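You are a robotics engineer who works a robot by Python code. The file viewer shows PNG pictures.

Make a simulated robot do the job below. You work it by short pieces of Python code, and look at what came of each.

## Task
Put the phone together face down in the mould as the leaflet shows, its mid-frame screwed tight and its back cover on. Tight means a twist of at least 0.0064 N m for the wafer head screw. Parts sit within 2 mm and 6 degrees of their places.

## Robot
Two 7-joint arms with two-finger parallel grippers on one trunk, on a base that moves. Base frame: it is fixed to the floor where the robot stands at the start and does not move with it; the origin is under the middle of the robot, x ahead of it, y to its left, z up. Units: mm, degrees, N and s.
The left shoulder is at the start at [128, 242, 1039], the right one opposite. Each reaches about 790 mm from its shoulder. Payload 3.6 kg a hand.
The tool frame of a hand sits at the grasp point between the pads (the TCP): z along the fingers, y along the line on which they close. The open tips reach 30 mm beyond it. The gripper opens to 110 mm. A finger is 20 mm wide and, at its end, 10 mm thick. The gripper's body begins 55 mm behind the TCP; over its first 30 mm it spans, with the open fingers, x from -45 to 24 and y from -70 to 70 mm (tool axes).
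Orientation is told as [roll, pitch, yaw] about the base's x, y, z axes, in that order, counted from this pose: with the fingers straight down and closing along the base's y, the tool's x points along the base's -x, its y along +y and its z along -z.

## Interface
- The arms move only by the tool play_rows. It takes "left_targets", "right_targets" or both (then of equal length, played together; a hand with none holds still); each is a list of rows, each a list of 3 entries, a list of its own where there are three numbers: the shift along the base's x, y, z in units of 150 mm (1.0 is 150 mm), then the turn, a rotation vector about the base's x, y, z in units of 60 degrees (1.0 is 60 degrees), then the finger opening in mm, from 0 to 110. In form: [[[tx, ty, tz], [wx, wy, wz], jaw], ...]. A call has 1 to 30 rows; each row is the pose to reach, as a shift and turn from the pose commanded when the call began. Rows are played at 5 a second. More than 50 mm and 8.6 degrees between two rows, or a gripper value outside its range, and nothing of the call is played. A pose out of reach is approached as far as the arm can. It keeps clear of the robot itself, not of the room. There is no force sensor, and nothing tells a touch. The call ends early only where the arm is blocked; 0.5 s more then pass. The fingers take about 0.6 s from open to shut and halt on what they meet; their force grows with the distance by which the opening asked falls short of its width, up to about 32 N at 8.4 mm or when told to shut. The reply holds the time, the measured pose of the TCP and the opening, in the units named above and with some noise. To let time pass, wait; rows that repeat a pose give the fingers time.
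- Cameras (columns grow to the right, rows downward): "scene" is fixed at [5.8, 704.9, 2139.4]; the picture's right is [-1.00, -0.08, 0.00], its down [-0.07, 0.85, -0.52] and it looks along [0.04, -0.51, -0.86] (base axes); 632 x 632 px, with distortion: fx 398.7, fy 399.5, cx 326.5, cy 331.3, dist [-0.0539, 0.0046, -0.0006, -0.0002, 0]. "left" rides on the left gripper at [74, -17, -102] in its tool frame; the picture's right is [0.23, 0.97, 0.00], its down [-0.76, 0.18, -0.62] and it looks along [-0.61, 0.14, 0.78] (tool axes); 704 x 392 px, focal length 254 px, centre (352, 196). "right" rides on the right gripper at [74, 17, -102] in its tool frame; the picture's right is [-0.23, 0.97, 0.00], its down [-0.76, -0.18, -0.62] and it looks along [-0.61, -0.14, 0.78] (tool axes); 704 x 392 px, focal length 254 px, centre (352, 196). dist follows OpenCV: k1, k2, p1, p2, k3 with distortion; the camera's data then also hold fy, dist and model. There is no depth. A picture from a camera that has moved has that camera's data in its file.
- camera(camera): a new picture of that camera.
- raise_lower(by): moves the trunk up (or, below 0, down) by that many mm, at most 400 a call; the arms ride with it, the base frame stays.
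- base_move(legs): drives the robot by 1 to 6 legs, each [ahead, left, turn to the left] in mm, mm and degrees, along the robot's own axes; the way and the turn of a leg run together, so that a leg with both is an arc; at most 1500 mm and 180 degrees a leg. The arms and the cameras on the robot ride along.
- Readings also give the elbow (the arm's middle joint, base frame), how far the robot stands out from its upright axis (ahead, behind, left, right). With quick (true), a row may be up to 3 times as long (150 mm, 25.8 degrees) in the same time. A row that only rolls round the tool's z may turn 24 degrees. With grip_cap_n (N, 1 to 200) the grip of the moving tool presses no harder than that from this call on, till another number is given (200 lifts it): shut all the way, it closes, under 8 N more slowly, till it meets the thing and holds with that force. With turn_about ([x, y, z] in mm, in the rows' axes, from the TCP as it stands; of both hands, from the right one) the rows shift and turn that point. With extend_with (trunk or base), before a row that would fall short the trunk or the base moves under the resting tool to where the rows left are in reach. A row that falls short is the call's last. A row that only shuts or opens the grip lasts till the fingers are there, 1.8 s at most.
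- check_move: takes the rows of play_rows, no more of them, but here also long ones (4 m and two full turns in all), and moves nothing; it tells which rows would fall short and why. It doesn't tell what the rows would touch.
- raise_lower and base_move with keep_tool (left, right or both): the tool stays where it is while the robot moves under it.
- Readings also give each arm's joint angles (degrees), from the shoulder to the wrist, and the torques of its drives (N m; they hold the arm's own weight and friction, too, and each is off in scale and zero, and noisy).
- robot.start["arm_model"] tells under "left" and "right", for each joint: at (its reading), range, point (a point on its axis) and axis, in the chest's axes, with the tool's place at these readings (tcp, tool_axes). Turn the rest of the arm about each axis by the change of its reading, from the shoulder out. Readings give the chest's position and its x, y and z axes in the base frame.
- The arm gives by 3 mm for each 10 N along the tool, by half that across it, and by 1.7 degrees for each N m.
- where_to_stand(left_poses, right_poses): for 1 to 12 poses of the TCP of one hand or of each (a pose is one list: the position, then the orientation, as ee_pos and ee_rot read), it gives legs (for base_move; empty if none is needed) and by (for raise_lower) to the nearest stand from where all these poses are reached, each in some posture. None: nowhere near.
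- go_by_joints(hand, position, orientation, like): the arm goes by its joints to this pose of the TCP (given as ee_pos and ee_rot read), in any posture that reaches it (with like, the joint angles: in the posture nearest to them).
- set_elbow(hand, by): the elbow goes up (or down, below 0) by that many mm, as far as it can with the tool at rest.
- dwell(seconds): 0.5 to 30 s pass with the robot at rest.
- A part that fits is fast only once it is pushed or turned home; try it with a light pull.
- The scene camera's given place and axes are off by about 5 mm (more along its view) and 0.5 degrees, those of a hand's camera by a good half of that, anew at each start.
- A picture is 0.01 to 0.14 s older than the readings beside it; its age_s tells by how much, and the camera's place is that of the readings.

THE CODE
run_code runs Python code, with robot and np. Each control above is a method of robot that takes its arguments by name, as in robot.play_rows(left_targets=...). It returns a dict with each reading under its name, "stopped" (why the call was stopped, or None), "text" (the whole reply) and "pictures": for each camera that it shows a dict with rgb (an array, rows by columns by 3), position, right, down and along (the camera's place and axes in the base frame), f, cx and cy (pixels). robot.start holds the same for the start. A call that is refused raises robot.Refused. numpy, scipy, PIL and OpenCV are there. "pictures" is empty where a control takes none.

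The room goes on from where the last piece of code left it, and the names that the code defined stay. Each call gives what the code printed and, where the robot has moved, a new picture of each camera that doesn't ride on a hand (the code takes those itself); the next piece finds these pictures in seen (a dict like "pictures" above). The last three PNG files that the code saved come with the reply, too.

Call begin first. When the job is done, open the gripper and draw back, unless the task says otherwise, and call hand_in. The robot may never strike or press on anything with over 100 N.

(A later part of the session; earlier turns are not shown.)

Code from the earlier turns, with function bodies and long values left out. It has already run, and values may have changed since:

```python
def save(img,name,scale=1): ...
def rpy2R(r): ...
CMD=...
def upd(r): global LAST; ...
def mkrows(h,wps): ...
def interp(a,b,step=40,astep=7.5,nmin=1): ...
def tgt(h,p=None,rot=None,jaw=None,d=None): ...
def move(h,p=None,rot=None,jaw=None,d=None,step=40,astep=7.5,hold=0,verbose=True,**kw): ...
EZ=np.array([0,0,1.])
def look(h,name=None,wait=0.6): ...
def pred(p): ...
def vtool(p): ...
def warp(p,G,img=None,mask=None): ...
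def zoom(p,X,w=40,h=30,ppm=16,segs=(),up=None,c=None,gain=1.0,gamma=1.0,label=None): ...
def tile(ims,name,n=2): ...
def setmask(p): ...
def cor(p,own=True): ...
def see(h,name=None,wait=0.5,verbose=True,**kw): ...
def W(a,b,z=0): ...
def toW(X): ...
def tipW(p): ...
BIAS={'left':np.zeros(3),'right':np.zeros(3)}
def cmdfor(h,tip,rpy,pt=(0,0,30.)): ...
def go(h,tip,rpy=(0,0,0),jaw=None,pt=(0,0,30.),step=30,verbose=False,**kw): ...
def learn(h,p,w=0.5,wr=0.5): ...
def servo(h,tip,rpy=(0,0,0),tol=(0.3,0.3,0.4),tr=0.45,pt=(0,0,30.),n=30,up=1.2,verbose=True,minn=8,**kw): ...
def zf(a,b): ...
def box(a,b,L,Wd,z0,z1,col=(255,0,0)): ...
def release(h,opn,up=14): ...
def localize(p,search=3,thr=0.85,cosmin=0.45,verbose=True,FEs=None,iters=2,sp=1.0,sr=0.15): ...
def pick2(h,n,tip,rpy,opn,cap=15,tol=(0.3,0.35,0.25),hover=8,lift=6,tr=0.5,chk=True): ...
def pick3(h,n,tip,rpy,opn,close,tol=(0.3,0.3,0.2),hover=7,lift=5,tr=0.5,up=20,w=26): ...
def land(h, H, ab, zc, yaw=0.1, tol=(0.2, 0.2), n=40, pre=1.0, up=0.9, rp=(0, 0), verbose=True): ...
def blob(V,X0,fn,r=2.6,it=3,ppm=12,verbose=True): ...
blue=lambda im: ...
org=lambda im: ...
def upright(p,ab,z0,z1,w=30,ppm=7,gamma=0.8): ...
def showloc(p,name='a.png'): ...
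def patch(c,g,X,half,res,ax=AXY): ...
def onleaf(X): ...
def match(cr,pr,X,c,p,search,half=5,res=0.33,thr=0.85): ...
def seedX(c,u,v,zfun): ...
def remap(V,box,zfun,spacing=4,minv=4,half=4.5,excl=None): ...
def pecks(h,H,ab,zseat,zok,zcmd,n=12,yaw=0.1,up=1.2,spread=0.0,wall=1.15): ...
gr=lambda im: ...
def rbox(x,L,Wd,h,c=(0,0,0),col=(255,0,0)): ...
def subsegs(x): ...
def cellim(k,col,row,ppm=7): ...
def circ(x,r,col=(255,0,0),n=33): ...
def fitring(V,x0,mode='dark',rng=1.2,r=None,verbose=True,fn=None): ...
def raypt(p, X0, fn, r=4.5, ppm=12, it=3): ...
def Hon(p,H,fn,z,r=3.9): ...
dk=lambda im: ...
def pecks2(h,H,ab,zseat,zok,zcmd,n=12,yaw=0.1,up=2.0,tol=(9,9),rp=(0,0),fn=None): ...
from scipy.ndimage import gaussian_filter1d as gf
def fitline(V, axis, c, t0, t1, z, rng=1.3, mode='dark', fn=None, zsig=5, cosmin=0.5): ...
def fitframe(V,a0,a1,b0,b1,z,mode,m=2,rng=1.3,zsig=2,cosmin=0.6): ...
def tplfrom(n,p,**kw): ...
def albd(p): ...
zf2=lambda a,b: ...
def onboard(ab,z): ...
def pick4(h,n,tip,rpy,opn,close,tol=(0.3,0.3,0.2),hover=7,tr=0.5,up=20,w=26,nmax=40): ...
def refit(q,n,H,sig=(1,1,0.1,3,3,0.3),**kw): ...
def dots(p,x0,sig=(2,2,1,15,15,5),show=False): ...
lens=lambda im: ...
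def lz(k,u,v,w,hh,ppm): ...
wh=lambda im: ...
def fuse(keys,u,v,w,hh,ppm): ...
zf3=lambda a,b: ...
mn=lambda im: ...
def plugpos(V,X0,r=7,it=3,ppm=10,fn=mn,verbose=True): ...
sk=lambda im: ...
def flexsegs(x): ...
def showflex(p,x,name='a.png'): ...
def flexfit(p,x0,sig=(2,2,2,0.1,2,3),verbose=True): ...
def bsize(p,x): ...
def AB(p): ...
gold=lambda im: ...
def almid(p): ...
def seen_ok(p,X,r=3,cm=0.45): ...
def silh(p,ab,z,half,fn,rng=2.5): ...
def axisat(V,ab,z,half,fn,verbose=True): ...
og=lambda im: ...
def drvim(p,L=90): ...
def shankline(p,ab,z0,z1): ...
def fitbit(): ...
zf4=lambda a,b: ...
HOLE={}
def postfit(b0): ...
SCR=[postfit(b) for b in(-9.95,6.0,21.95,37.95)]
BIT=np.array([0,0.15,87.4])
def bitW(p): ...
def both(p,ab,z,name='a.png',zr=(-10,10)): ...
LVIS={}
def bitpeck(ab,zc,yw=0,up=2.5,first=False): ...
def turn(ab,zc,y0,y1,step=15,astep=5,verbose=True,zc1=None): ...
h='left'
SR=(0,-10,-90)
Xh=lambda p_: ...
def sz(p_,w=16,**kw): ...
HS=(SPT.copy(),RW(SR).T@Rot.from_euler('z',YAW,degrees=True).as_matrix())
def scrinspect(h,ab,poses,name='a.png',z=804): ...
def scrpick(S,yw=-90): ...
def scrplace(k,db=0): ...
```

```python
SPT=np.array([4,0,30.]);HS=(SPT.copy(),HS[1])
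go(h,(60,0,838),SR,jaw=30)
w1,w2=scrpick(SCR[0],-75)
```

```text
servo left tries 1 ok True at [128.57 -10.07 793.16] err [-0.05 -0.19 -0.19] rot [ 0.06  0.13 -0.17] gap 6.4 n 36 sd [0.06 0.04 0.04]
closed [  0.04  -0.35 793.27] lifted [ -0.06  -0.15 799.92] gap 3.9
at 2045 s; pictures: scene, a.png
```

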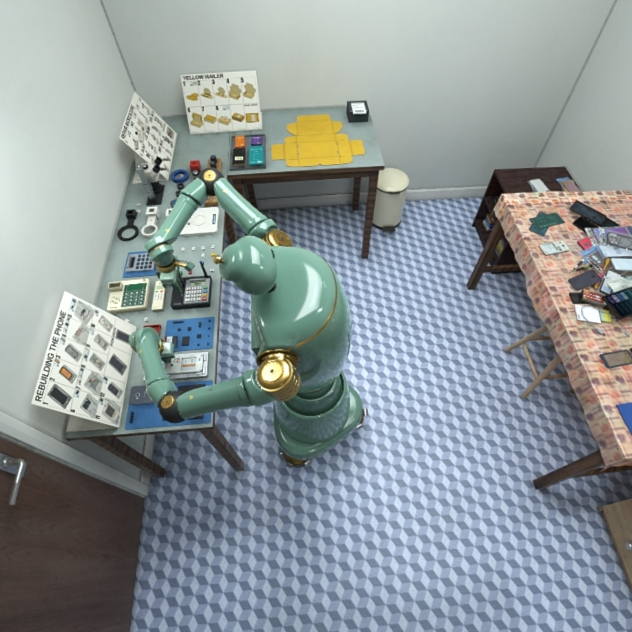

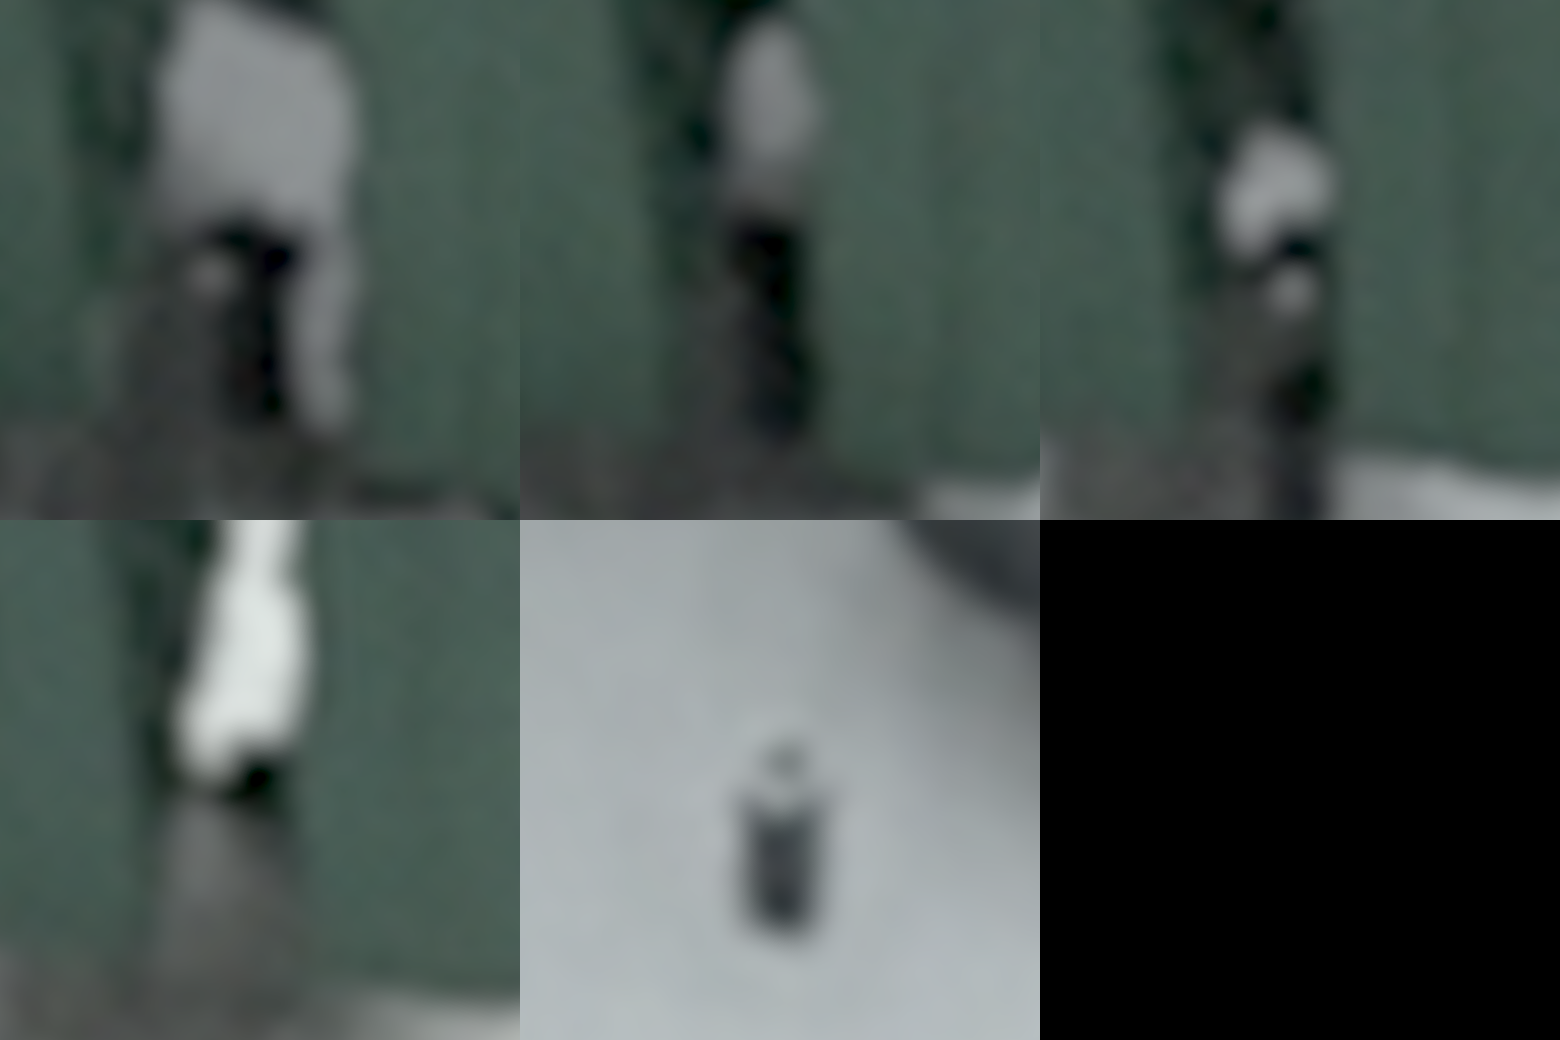

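```python
scrplace('BL',-0.2)
Vi=scrinspect(h,HOLE['BL'],[((0,-20,816),(0,0,-90)),((0,0,818),(0,-30,-90)),((0,0,818),(0,-30,-30))])
```

```text
landed after 12 off [-0.   -0.02] dz -0.39 rpy [ 0.26 -0.05  0.23] sd of tries [0.24 0.19 0.13]
at 2082 s; pictures: scene, b.png, a.png
```

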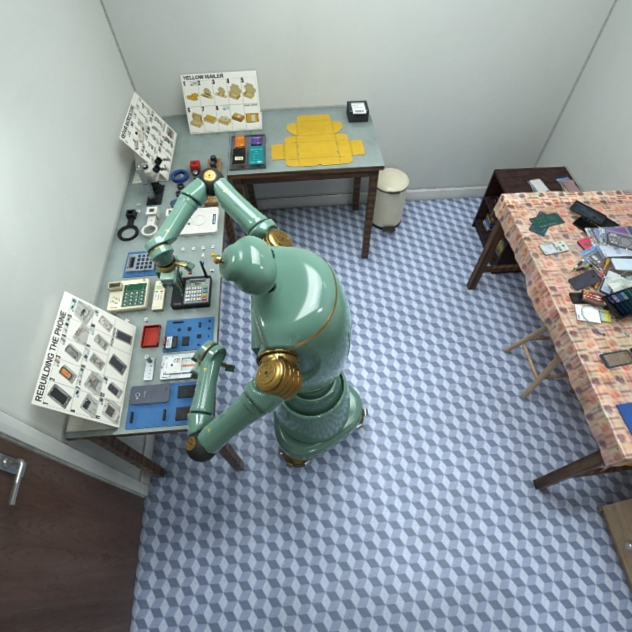

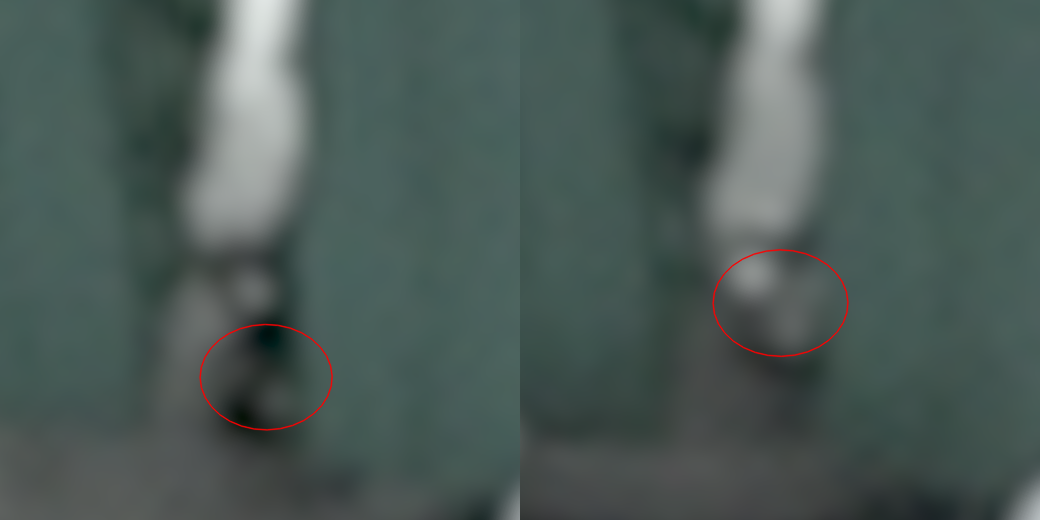

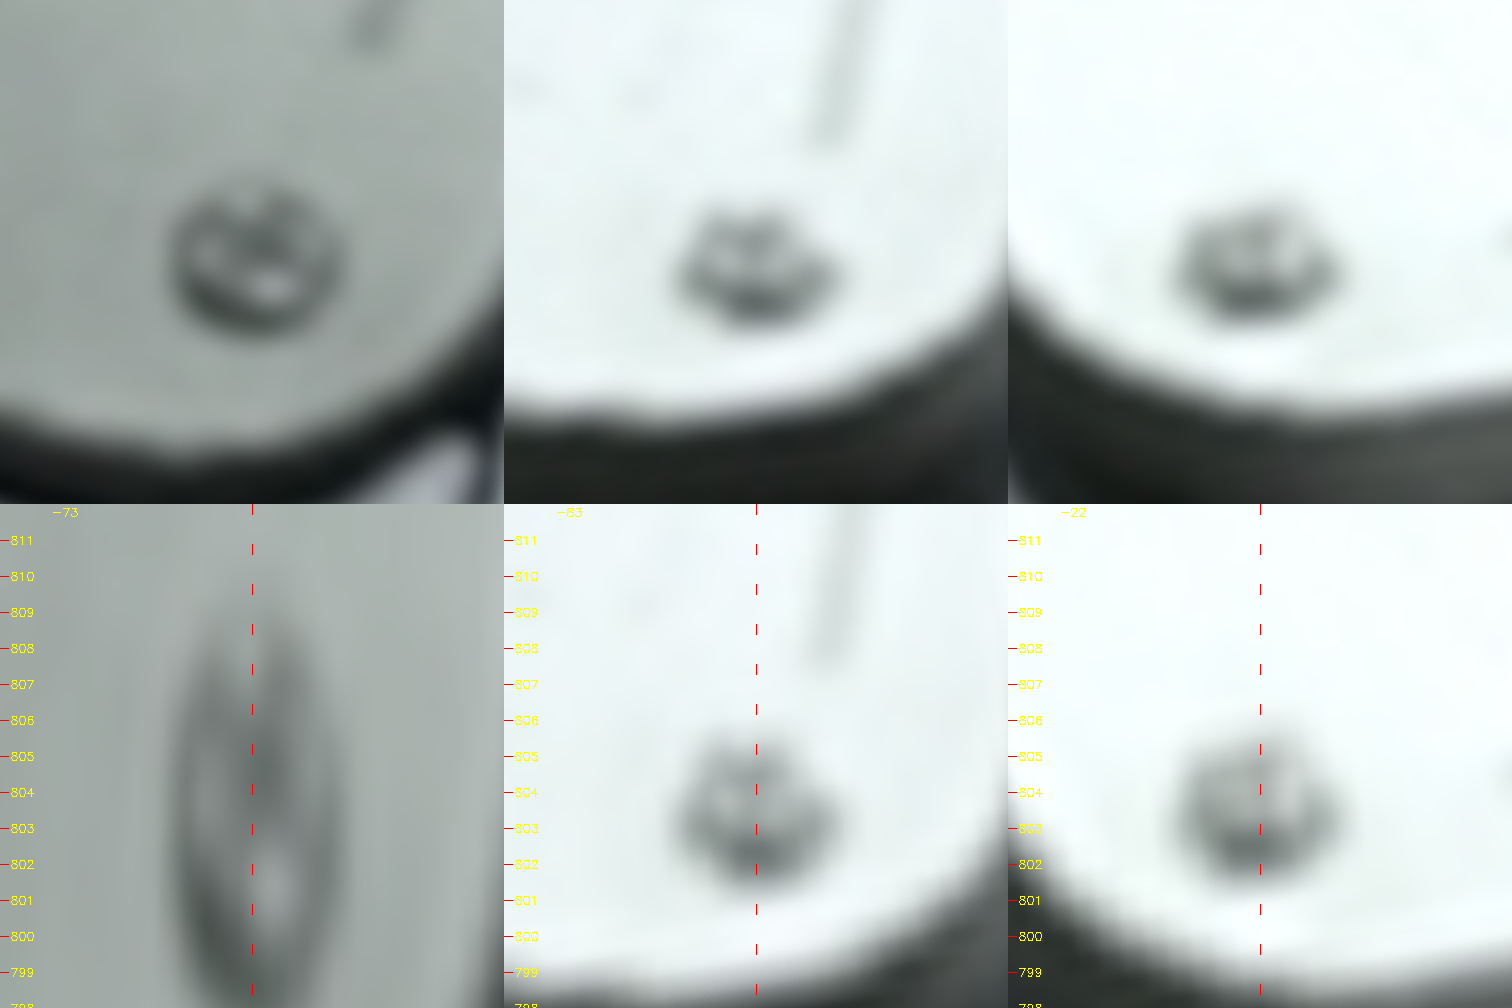

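```python
go('left',(-50,100,860),(0,-10,-60),jaw=70)
go('left',(-20,260,930),(0,0,0),jaw=100)
h='right'
go(h,(40,-60,860),(0,0,0),pt=BIT)
K='TL';ab=HOLE[K]
go(h,(*ab,815),(0,0,0),pt=BIT)
p=servo(h,np.array([*ab,807.5]),(0,0,0),pt=BIT,tol=(0.5,0.5,0.6),tr=0.4)
def peckin(ab,zc,yw,zin,tol=0.25,n=15,up=2.6,stop_centred=False):
    for i in range(n):
        p,w=bitpeck(ab,zc,yw=yw,up=up)
        if w[2]<zin: return p,w,True
        if stop_centred and np.linalg.norm(w[:2]-ab)<tol: return p,w,False
        e=W(*w)-W(*ab,w[2]);BIAS[h][:2]+=0.25*e[:2]
    return p,w,False
p,w,ok=peckin(ab,803.7,0,0,stop_centred=True)
save(zoom(p,W(*ab,804),20,20,30,gamma=0.9),'a.png')
```

```text
servo right tries 4 ok True at [ 64.25  28.75 807.46] err [-0.33 -0.03 -0.04] rot [0.04 0.16 0.2 ] gap 13.0 n 97 sd [0.07 0.06 0.07]
  bit off [-0.01  0.03] z 804.92 cmd 803.70 rpy [0.17 0.15 0.18] gap 13.0 n 96
at 2094 s; pictures: scene, a.png
```

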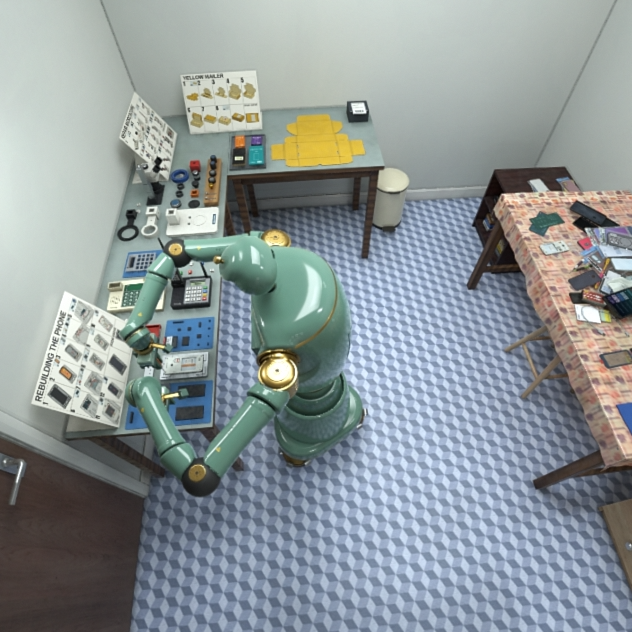

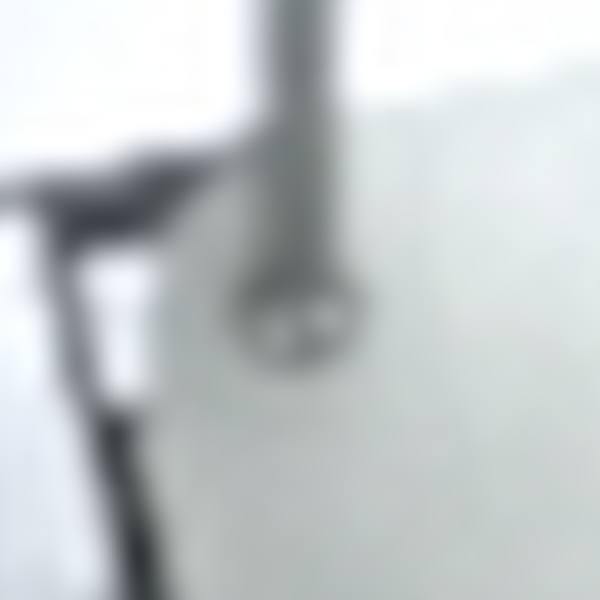

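```python
o=turn(ab,803.5,0,-120,step=15,astep=5)
```

```text
yaw -15 off [-0.09  0.21] z 805.07 cmd 803.50 rpy [ -0.16   0.12 -15.08] gap 13.0 n 105 tau7 -0.02
  yaw -30 off [0.15 0.28] z 804.89 cmd 803.50 rpy [ -0.08   0.09 -29.97] gap 13.0 n 108 tau7 0.01
  yaw -45 off [-0.13  0.25] z 804.88 cmd 803.50 rpy [ -0.03   0.06 -45.03] gap 13.0 n 99 tau7 0.0
  yaw -60 off [0.11 0.15] z 804.38 cmd 803.50 rpy [  0.03  -0.06 -59.91] gap 13.0 n 83 tau7 0.06
  yaw -75 off [0.19 0.42] z 804.30 cmd 803.50 rpy [ -0.26  -0.14 -74.78] gap 13.0 n 53 tau7 -0.01
  yaw -90 off [0.35 0.25] z 804.26 cmd 803.50 rpy [ -0.3   -0.11 -90.05] gap 13.0 n 43 tau7 0.0
  yaw -105 off [0.32 0.36] z 804.40 cmd 803.50 rpy [  -0.05   -0.18 -105.07] gap 13.0 n 43 tau7 0.02
  yaw -120 off [0.04 0.65] z 804.27 cmd 803.50 rpy [   0.27   -0.25 -119.72] gap 13.0 n 34 tau7 -0.02
at 2106 s; pictures: scene
```

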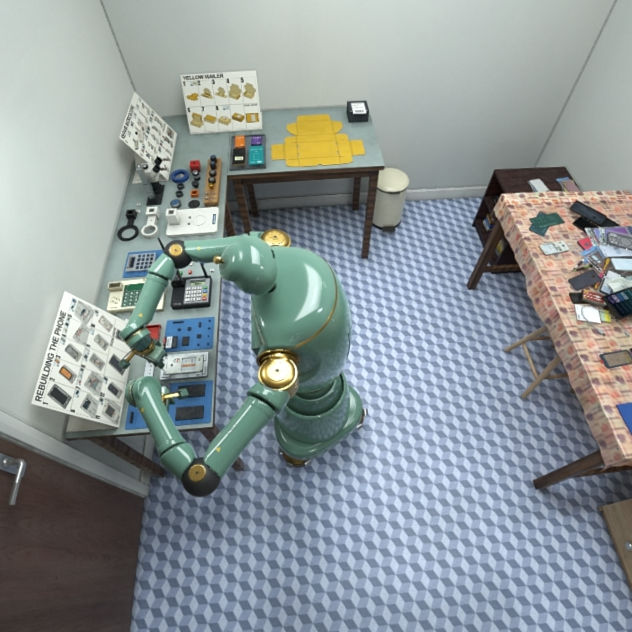

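```python
o=turn(ab,803.0,-120,-270,step=30,astep=7)
print(o[-1][2]['q'])
```

```text
yaw -150 off [0.41 0.15] z 804.12 cmd 803.00 rpy [  -0.     -0.39 -150.01] gap 13.0 n 51 tau7 0.07
  yaw -180 off [0.54 0.12] z 804.64 cmd 803.00 rpy [   0.08    0.07 -180.2 ] gap 13.0 n 91 tau7 0.02
  yaw -210 off [0.48 0.11] z 804.67 cmd 803.00 rpy [  0.32  -0.17 149.76] gap 13.0 n 77 tau7 0.02
  yaw -240 off [0.65 0.38] z 804.87 cmd 803.00 rpy [  0.56  -0.05 119.98] gap 13.0 n 65 tau7 0.03
  yaw -270 off [ 0.19 -0.04] z 805.05 cmd 803.00 rpy [ 0.17 -0.18 89.83] gap 13.0 n 50 tau7 0.02
[ 106.5    0.7 -111.4   69.2 -101.5   86.1  130.6]
at 2116 s; pictures: scene
```

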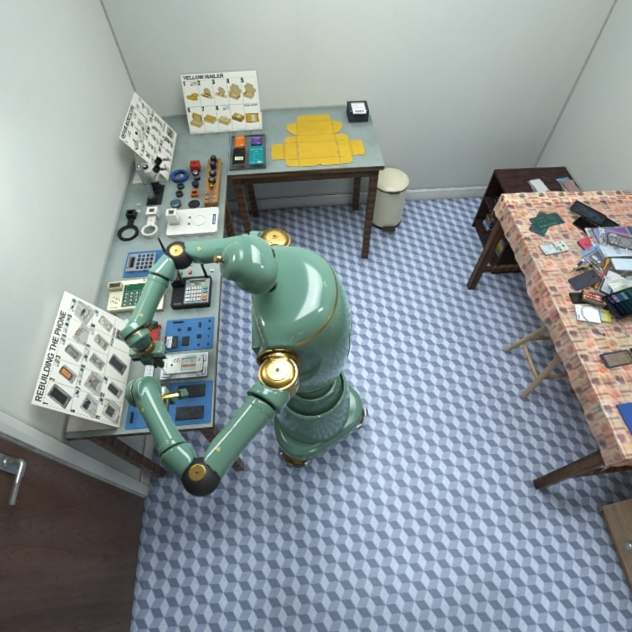

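```python
def observer(ab,db=88):
    go('left',(ab[0],ab[1]+db+40,865),(0,-48,-90),jaw=100,step=25)
    go('left',(ab[0],ab[1]+db,836),(0,-48,-90),jaw=100,step=12)
    pl=look('left');setmask(pl);localize(pl,verbose=True,cosmin=0.25)
    LVIS.update(cmd=CMD['left'][0].copy(),vis=pl.get('vis') or (lambda c:(c['position'],np.stack([c['right'],c['down'],c['along']],1),c['f']))(pred(pl)))
    return pl
def lpic():
    pl=robot.camera(camera='left')['pictures']['left'];pl['hand']='left';pl['gap']=100;pl.update({k:LREF[k] for k in('tcp','rpy','q','cmd','chest')});pl['vis']=LVIS['vis'];return pl
def zobs(pl,ab):
    c=cor(pl);X=W(*ab,0);d=X-c['position'];d[2]=0;d/=np.linalg.norm(d);r=np.cross(d,EZ)
    zz=np.arange(850,866,0.05);G=(X-6.5*d)[None,None]+np.arange(-3,3.1,0.25)[None,:,None]*r+zz[:,None,None]*EZ
    im=warp(pl,G)[0];g=((im[...,0]-im[...,2])/(im[...,0]+im[...,2]+8)).mean(1);e=gf(g,12,order=1);i=np.argmax(e);w=np.clip(e-0.4*e[i],0,None)*(np.abs(zz-zz[i])<2)
    return (w*zz).sum()/w.sum()
go('left',(40,210,900),(0,-25,-70),jaw=100)
LREF=observer(ab)
pl=lpic();print(zobs(pl,ab))
tile([upright(pl,ab,798,870,w=30,ppm=16),np.pad(upright(pl,ab,797,815,w=15,ppm=32),((0,576),(0,0),(0,0)))],'a.png')
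```

```text
loc n 9 inl 9 e 0.17 x [-0.09  0.06 -0.24 -0.1   0.14  0.9 ] sd [0.37 0.5  0.33]
860.8272290240245
at 2121 s; pictures: scene, a.png
```

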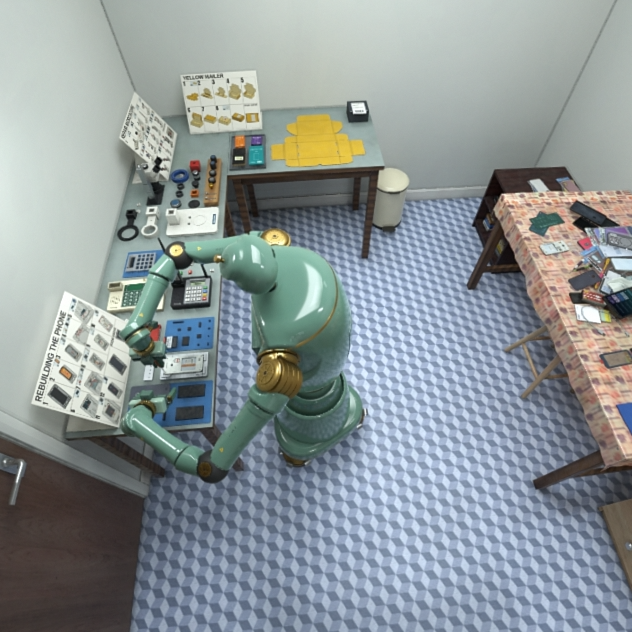

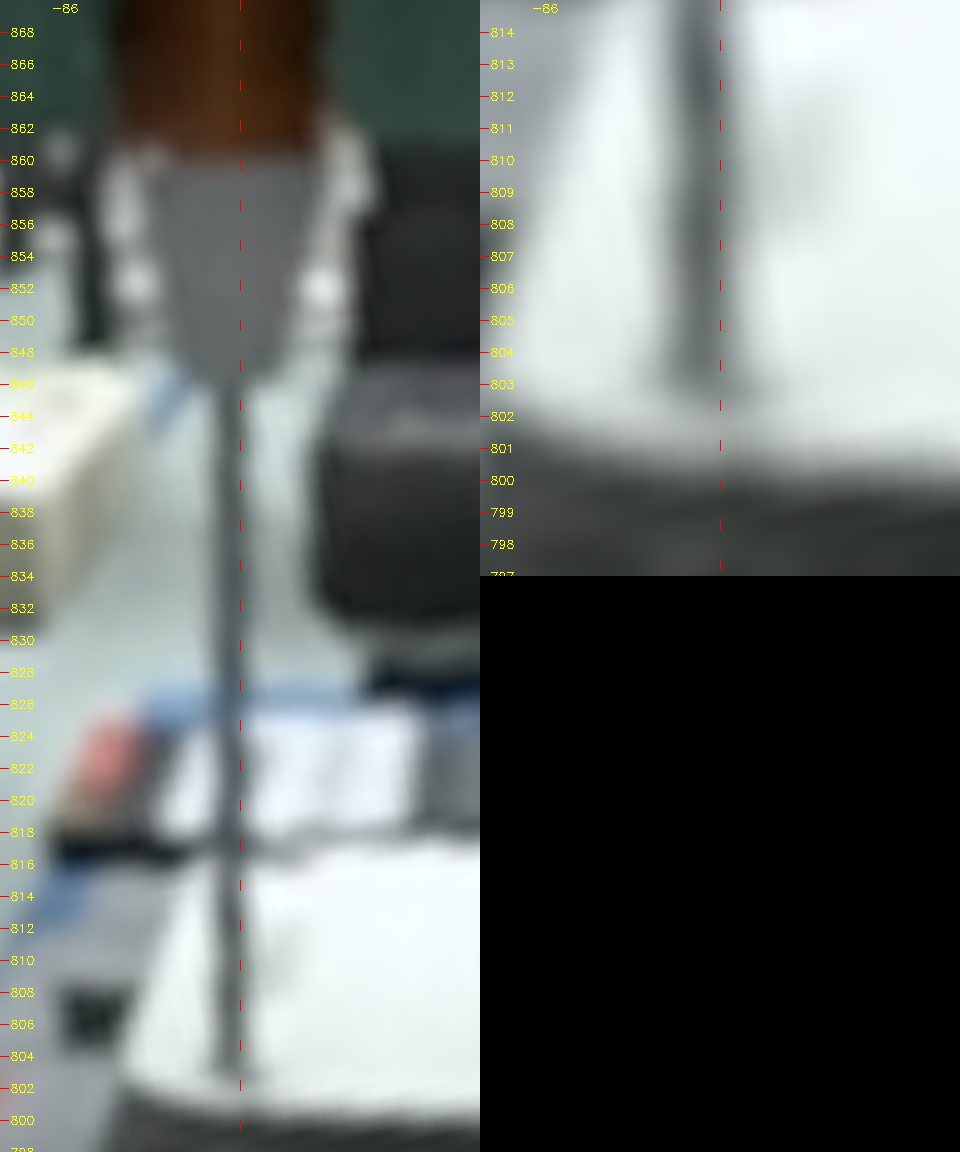

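```python
ref=ab+[-5.5,0]
go(h,(*ab,808),(0,0,-270),pt=BIT,step=2)
ZC=[]
for yw in range(-270,1,30):
    go(h,(*ref,806.5),(0,0,yw),pt=BIT)
    go(h,(*ref,802.3),(0,0,yw),pt=BIT,step=1.5);p=see(h,verbose=False);pl=lpic();zo=zobs(pl,ref);w=bitW(p);ZC.append((yw,w[2],zo,p,pl))
    print(yw,'own %.2f'%w[2],'side %.2f'%zo,w[:2]-ref)
    go(h,(*ref,806.5),(0,0,yw),pt=BIT,step=3)
```

```text
-270 own 803.42 side 859.75 [0.6  0.13]
-240 own 803.60 side 859.96 [0.58 0.1 ]
-210 own 803.47 side 858.39 [ 0.18 -0.35]
-180 own 803.24 side 858.11 [ 0.26 -0.4 ]
-150 own 803.17 side 858.20 [-0.52 -0.08]
-120 own 802.56 side 859.18 [0.23 0.51]
-90 own 802.87 side 859.59 [ 0.8  -0.24]
-60 own 803.23 side 859.84 [ 0.58 -0.07]
-30 own 803.40 side 858.36 [0.39 0.41]
0 own 803.37 side 858.29 [0.51 0.28]
at 2156 s; pictures: scene
```

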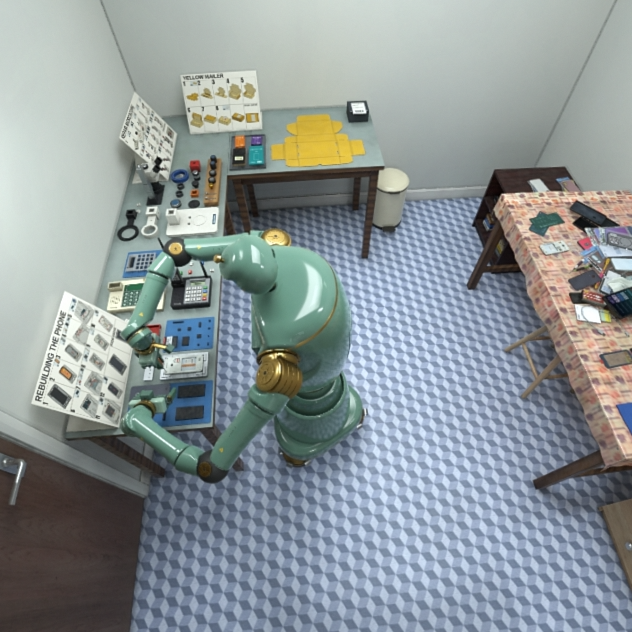

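```python
go(h,(*ab,807.5),(0,0,0),pt=BIT,step=2)
for i in range(6):
    p,w=bitpeck(ab,803.3,yw=0,up=3);print('     side %.2f'%(zobs(lpic(),ab)-858.29),'own %.2f'%(w[2]-803.37))
    e=W(*w)-W(*ab,w[2]);BIAS[h][:2]+=0.25*e[:2]
tile([upright(c[4],ref,838,866,w=18,ppm=17) for c in ZC],'a.png',5)
```

```text
bit off [-0.35  0.04] z 804.54 cmd 803.30 rpy [-0.02  0.25 -0.1 ] gap 13.0 n 99
     side 1.22 own 1.17
  bit off [-0.14  0.44] z 804.56 cmd 803.30 rpy [-0.04  0.07 -0.11] gap 13.0 n 97
     side 1.01 own 1.19
  bit off [ 0.16 -0.11] z 804.64 cmd 803.30 rpy [-0.02  0.22 -0.12] gap 13.0 n 97
     side 1.10 own 1.27
  bit off [-0.71  0.26] z 804.57 cmd 803.30 rpy [-0.05  0.12 -0.11] gap 13.0 n 98
     side 1.13 own 1.20
  bit off [ 0.15 -0.43] z 804.53 cmd 803.30 rpy [-0.02  0.24 -0.1 ] gap 13.0 n 96
     side 0.90 own 1.16
  bit off [0.31 0.16] z 804.57 cmd 803.30 rpy [-0.    0.11 -0.11] gap 13.0 n 97
     side 1.08 own 1.20
at 2167 s; pictures: scene, a.png
```

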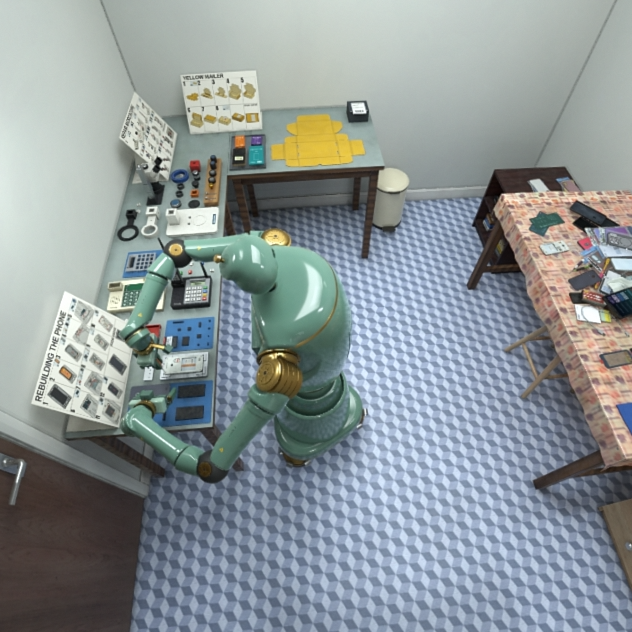

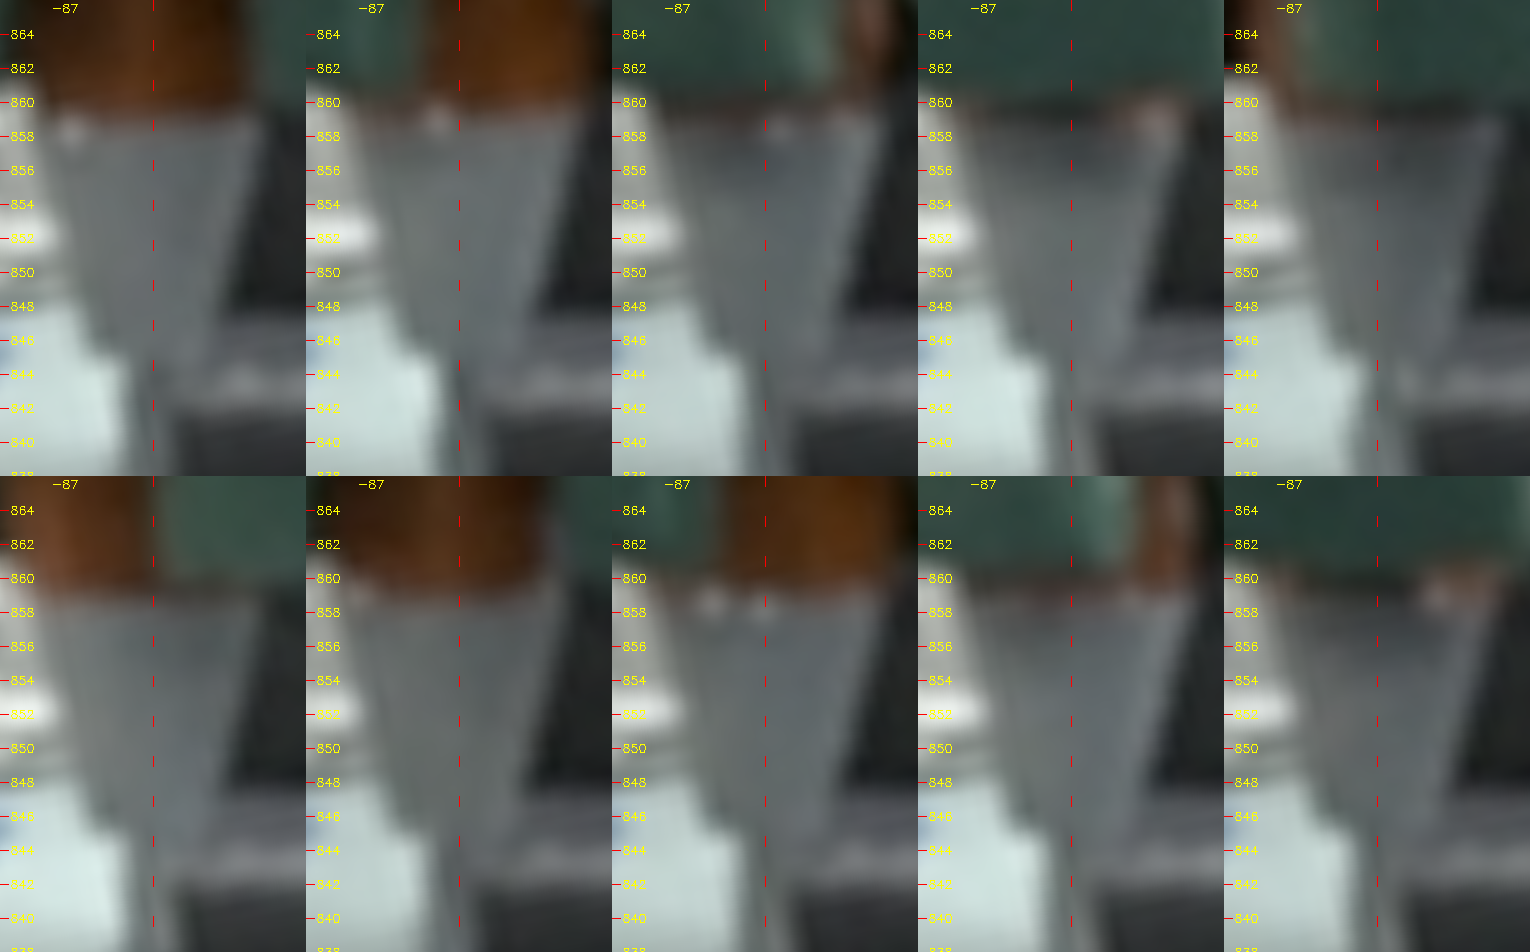

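```python
import inspect as _ins
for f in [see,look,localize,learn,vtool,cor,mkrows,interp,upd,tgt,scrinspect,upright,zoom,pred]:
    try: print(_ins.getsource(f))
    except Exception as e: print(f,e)
p=see('right');pl=both(p,ab,805)
from PIL import Image
Image.fromarray(p['rgb']).resize((1408,784),Image.LANCZOS).save('b.png');Image.fromarray(pl['rgb']).resize((1408,784),Image.LANCZOS).save('c.png')
```

```text
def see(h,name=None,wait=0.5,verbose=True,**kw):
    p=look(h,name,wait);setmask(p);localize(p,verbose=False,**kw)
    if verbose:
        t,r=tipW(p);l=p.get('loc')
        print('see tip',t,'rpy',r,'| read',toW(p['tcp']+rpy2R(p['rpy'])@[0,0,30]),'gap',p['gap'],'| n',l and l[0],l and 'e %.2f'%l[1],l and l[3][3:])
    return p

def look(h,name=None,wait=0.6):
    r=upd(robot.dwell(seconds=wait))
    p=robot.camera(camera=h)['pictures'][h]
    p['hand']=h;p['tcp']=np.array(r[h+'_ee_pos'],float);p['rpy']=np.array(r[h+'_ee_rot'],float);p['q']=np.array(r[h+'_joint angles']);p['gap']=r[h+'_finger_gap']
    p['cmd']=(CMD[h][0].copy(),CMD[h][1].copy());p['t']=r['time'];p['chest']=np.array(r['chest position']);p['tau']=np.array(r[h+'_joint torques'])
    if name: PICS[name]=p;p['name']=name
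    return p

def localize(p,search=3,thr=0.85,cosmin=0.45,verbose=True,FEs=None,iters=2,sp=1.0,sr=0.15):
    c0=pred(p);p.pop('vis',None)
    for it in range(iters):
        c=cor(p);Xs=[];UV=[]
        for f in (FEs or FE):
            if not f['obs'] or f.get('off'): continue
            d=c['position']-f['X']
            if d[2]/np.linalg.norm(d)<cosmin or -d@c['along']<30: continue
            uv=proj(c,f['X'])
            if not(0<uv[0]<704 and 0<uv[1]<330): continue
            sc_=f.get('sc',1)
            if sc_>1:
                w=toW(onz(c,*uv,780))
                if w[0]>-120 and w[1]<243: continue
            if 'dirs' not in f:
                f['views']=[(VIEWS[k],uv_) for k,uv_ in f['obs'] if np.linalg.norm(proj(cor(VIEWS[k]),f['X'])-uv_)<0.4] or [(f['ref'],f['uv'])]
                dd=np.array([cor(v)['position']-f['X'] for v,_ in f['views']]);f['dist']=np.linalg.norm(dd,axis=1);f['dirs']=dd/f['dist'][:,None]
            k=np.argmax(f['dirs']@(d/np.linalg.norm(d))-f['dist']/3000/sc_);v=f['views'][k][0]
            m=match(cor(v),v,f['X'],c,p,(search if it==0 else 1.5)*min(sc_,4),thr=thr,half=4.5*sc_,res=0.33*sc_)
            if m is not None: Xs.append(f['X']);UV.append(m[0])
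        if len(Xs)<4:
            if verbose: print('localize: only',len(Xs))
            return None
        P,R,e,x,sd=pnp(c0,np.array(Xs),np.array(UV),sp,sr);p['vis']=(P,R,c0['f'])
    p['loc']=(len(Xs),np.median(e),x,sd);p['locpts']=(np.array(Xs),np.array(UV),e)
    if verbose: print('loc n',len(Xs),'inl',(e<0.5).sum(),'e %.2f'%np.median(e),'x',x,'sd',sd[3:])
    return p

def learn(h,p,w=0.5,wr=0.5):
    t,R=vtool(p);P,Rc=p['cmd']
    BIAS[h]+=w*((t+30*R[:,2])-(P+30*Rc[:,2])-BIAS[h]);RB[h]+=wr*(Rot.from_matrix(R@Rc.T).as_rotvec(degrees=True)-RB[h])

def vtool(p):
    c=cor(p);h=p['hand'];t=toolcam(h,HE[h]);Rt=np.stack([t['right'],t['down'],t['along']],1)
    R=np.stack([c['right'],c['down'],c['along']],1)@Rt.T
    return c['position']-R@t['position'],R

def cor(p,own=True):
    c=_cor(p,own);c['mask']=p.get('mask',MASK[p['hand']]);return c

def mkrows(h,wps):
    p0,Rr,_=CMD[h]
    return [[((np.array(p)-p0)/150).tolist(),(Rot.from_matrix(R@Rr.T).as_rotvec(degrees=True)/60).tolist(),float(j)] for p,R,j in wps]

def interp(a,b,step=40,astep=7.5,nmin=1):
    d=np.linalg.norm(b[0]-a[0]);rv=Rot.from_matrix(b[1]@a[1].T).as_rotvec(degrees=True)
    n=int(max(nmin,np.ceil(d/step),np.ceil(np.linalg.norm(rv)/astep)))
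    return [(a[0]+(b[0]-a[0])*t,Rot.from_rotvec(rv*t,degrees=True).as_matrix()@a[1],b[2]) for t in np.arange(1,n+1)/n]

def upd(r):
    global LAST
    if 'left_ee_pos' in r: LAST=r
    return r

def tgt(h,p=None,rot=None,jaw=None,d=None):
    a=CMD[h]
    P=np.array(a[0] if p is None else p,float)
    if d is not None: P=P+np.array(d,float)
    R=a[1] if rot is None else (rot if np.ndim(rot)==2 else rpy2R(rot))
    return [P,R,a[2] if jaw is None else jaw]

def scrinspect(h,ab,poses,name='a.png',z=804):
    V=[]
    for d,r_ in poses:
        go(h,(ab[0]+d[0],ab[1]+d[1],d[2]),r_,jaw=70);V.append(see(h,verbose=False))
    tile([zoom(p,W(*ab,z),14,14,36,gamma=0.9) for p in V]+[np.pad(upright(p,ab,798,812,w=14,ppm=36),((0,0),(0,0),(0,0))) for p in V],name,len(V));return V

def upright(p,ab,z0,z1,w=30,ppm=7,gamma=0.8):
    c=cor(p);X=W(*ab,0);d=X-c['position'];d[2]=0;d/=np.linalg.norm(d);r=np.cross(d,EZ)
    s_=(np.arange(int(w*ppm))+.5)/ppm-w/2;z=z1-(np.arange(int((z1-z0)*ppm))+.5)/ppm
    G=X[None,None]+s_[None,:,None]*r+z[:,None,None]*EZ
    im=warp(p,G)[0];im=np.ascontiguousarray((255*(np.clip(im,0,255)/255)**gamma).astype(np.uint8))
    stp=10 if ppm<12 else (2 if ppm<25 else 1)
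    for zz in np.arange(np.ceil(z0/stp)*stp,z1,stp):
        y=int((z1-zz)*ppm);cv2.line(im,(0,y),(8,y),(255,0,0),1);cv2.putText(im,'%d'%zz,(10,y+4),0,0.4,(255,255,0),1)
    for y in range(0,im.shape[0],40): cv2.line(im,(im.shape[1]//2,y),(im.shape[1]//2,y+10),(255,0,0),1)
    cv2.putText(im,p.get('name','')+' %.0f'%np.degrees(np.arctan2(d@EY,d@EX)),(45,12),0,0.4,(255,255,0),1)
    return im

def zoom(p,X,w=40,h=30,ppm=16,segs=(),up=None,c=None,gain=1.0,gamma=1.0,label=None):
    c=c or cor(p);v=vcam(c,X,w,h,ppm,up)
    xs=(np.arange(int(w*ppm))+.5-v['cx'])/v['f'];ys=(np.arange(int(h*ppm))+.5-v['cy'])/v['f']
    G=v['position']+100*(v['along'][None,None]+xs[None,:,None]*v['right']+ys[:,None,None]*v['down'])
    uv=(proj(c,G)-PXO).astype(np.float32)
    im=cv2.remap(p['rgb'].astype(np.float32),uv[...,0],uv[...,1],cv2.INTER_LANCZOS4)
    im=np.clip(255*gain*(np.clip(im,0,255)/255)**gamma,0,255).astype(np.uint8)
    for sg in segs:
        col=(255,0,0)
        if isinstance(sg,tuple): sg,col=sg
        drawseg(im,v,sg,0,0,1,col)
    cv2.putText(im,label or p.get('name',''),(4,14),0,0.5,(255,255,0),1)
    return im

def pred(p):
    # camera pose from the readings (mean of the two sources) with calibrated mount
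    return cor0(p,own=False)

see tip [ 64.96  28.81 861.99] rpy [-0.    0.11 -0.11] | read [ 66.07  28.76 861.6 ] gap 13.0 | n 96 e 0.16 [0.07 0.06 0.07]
at 2168 s; pictures: scene, a.png, b.png, c.png
```

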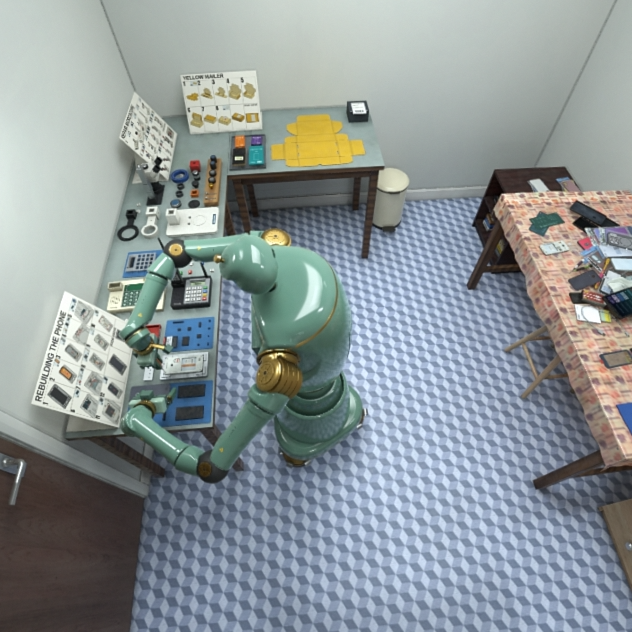

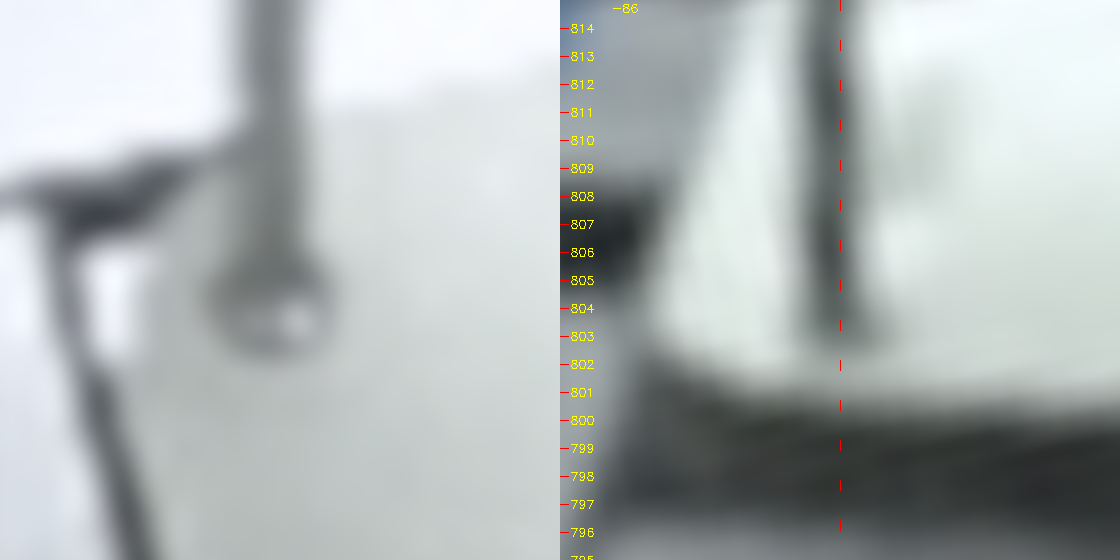

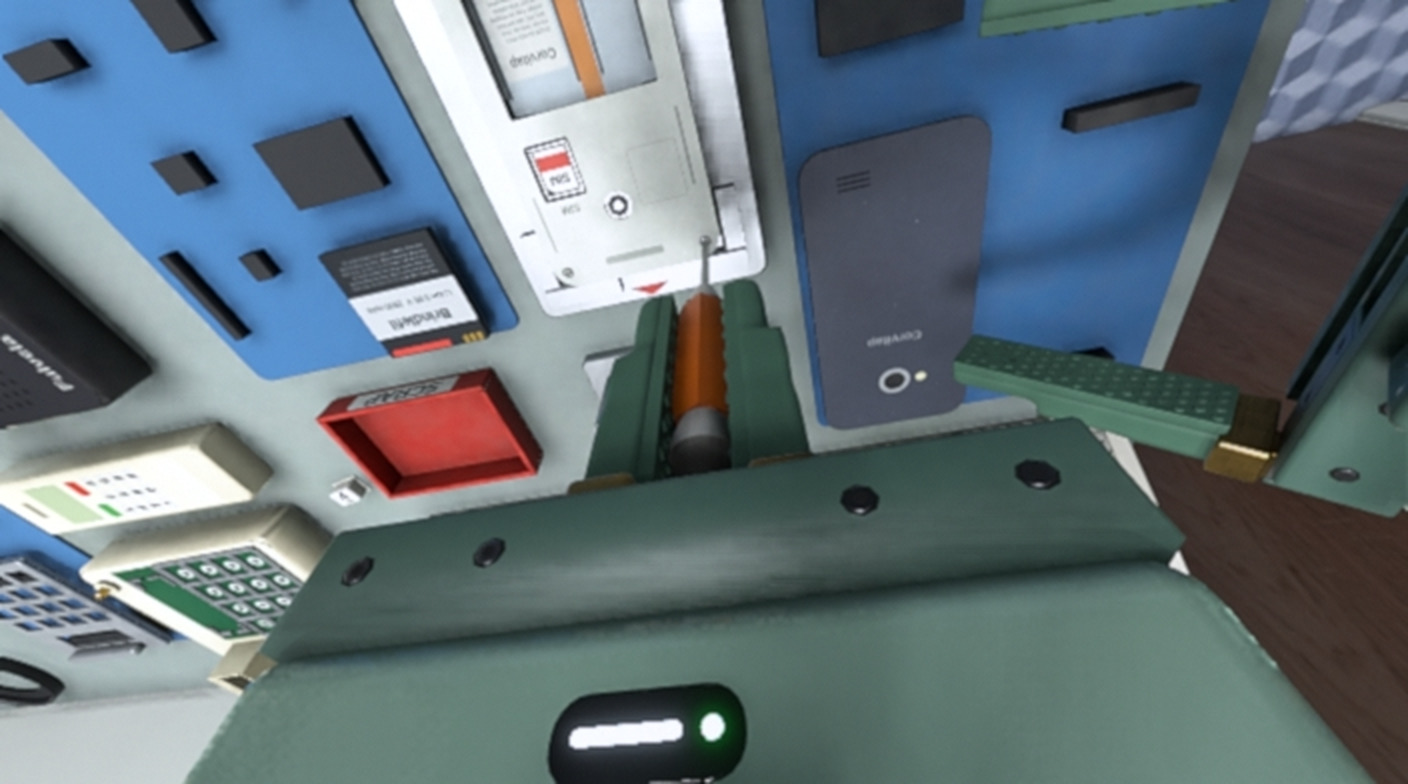

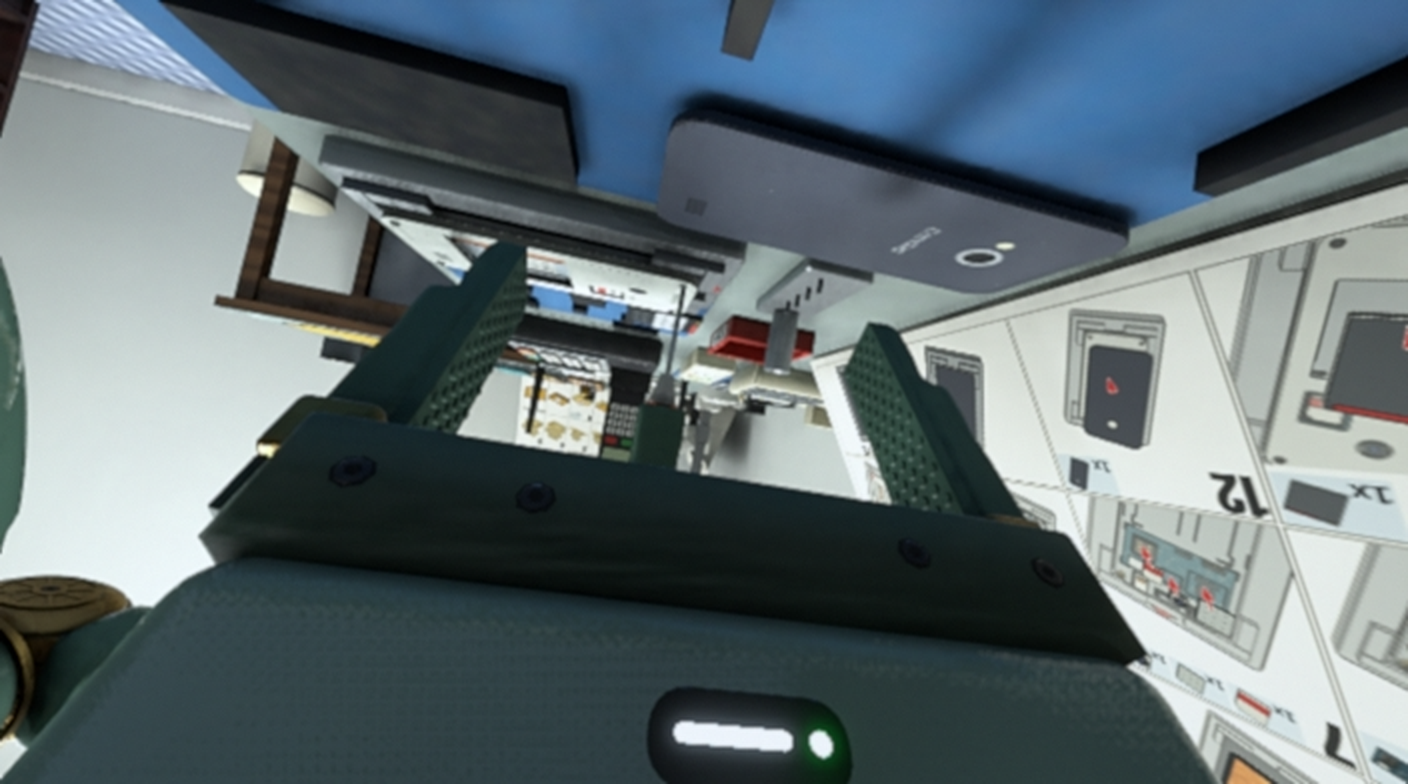

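```python
ZT={0:803.37,-30:803.40,-60:803.23,-90:802.87,-120:802.56,-150:803.17,-180:803.24,-210:803.47,-240:803.60,-270:803.42}
def zflat(y): 
    ks=sorted(ZT);return np.interp(y,ks,[ZT[k] for k in ks])
p,w,ok=peckin(ab,803.3,0,804.1,tol=0.2,n=12,stop_centred=True)
print(ok)
def turn2(ab,zc,y0,y1,step=30,astep=7.5,zc1=None):
    out=[];n=max(1,int(round(abs(y1-y0)/step)));zc1=zc if zc1 is None else zc1
    for k in range(1,n+1):
        yw=y0+(y1-y0)*k/n;z=zc+(zc1-zc)*k/n
        P,R=cmdfor(h,(*ab,z),(0,0,yw),pt=BIT);move(h,p=P,rot=R,astep=astep,verbose=False,chk=False)
        p=see(h,verbose=False);w=bitW(p);out.append((yw,w,p))
        rd=toW(p['tcp']+rpy2R(p['rpy'])@np.array(BIT))
        print('  yaw %.0f'%yw,'off',w[:2]-ab,'z %.2f rel %.2f'%(w[2],w[2]-zflat(yw)),'cmd %.2f'%z,'read',rd-[*ab,0],'rp',tipW(p)[1][:2],'gap',p['gap'],'n',p['loc'][0],'tau7',p['tau'][6])
    return out
o=turn2(ab,802.3,0,-90,step=15)
```

```text
bit off [ 0.02 -0.06] z 804.46 cmd 803.30 rpy [ 0.12  0.24 -0.1 ] gap 13.0 n 98
False
  yaw -15 off [-0.15  0.27] z 804.52 rel 1.13 cmd 802.30 read [  0.88   0.13 803.9 ] rp [0.17 0.2 ] gap 13.0 n 103 tau7 0.06
  yaw -30 off [0.05 0.29] z 804.57 rel 1.17 cmd 802.30 read [  1.08   0.07 804.  ] rp [-0.01  0.37] gap 13.0 n 101 tau7 0.08
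  yaw -45 off [ 0.15 -0.05] z 804.45 rel 1.14 cmd 802.30 read [  1.22   0.45 803.9 ] rp [0.02 0.35] gap 13.0 n 97 tau7 0.11
  yaw -60 off [0.39 0.06] z 804.20 rel 0.97 cmd 802.30 read [  0.97   0.34 803.9 ] rp [-0.25  0.35] gap 13.0 n 80 tau7 -0.01
  yaw -75 off [0.46 0.09] z 804.01 rel 0.96 cmd 802.30 read [  1.02   0.35 803.7 ] rp [-0.24  0.07] gap 13.0 n 54 tau7 -0.01
  yaw -90 off [0.5 0. ] z 804.03 rel 1.16 cmd 802.30 read [  0.38  -0.23 803.7 ] rp [-0.38  0.  ] gap 13.0 n 42 tau7 0.04
at 2177 s; pictures: scene
```

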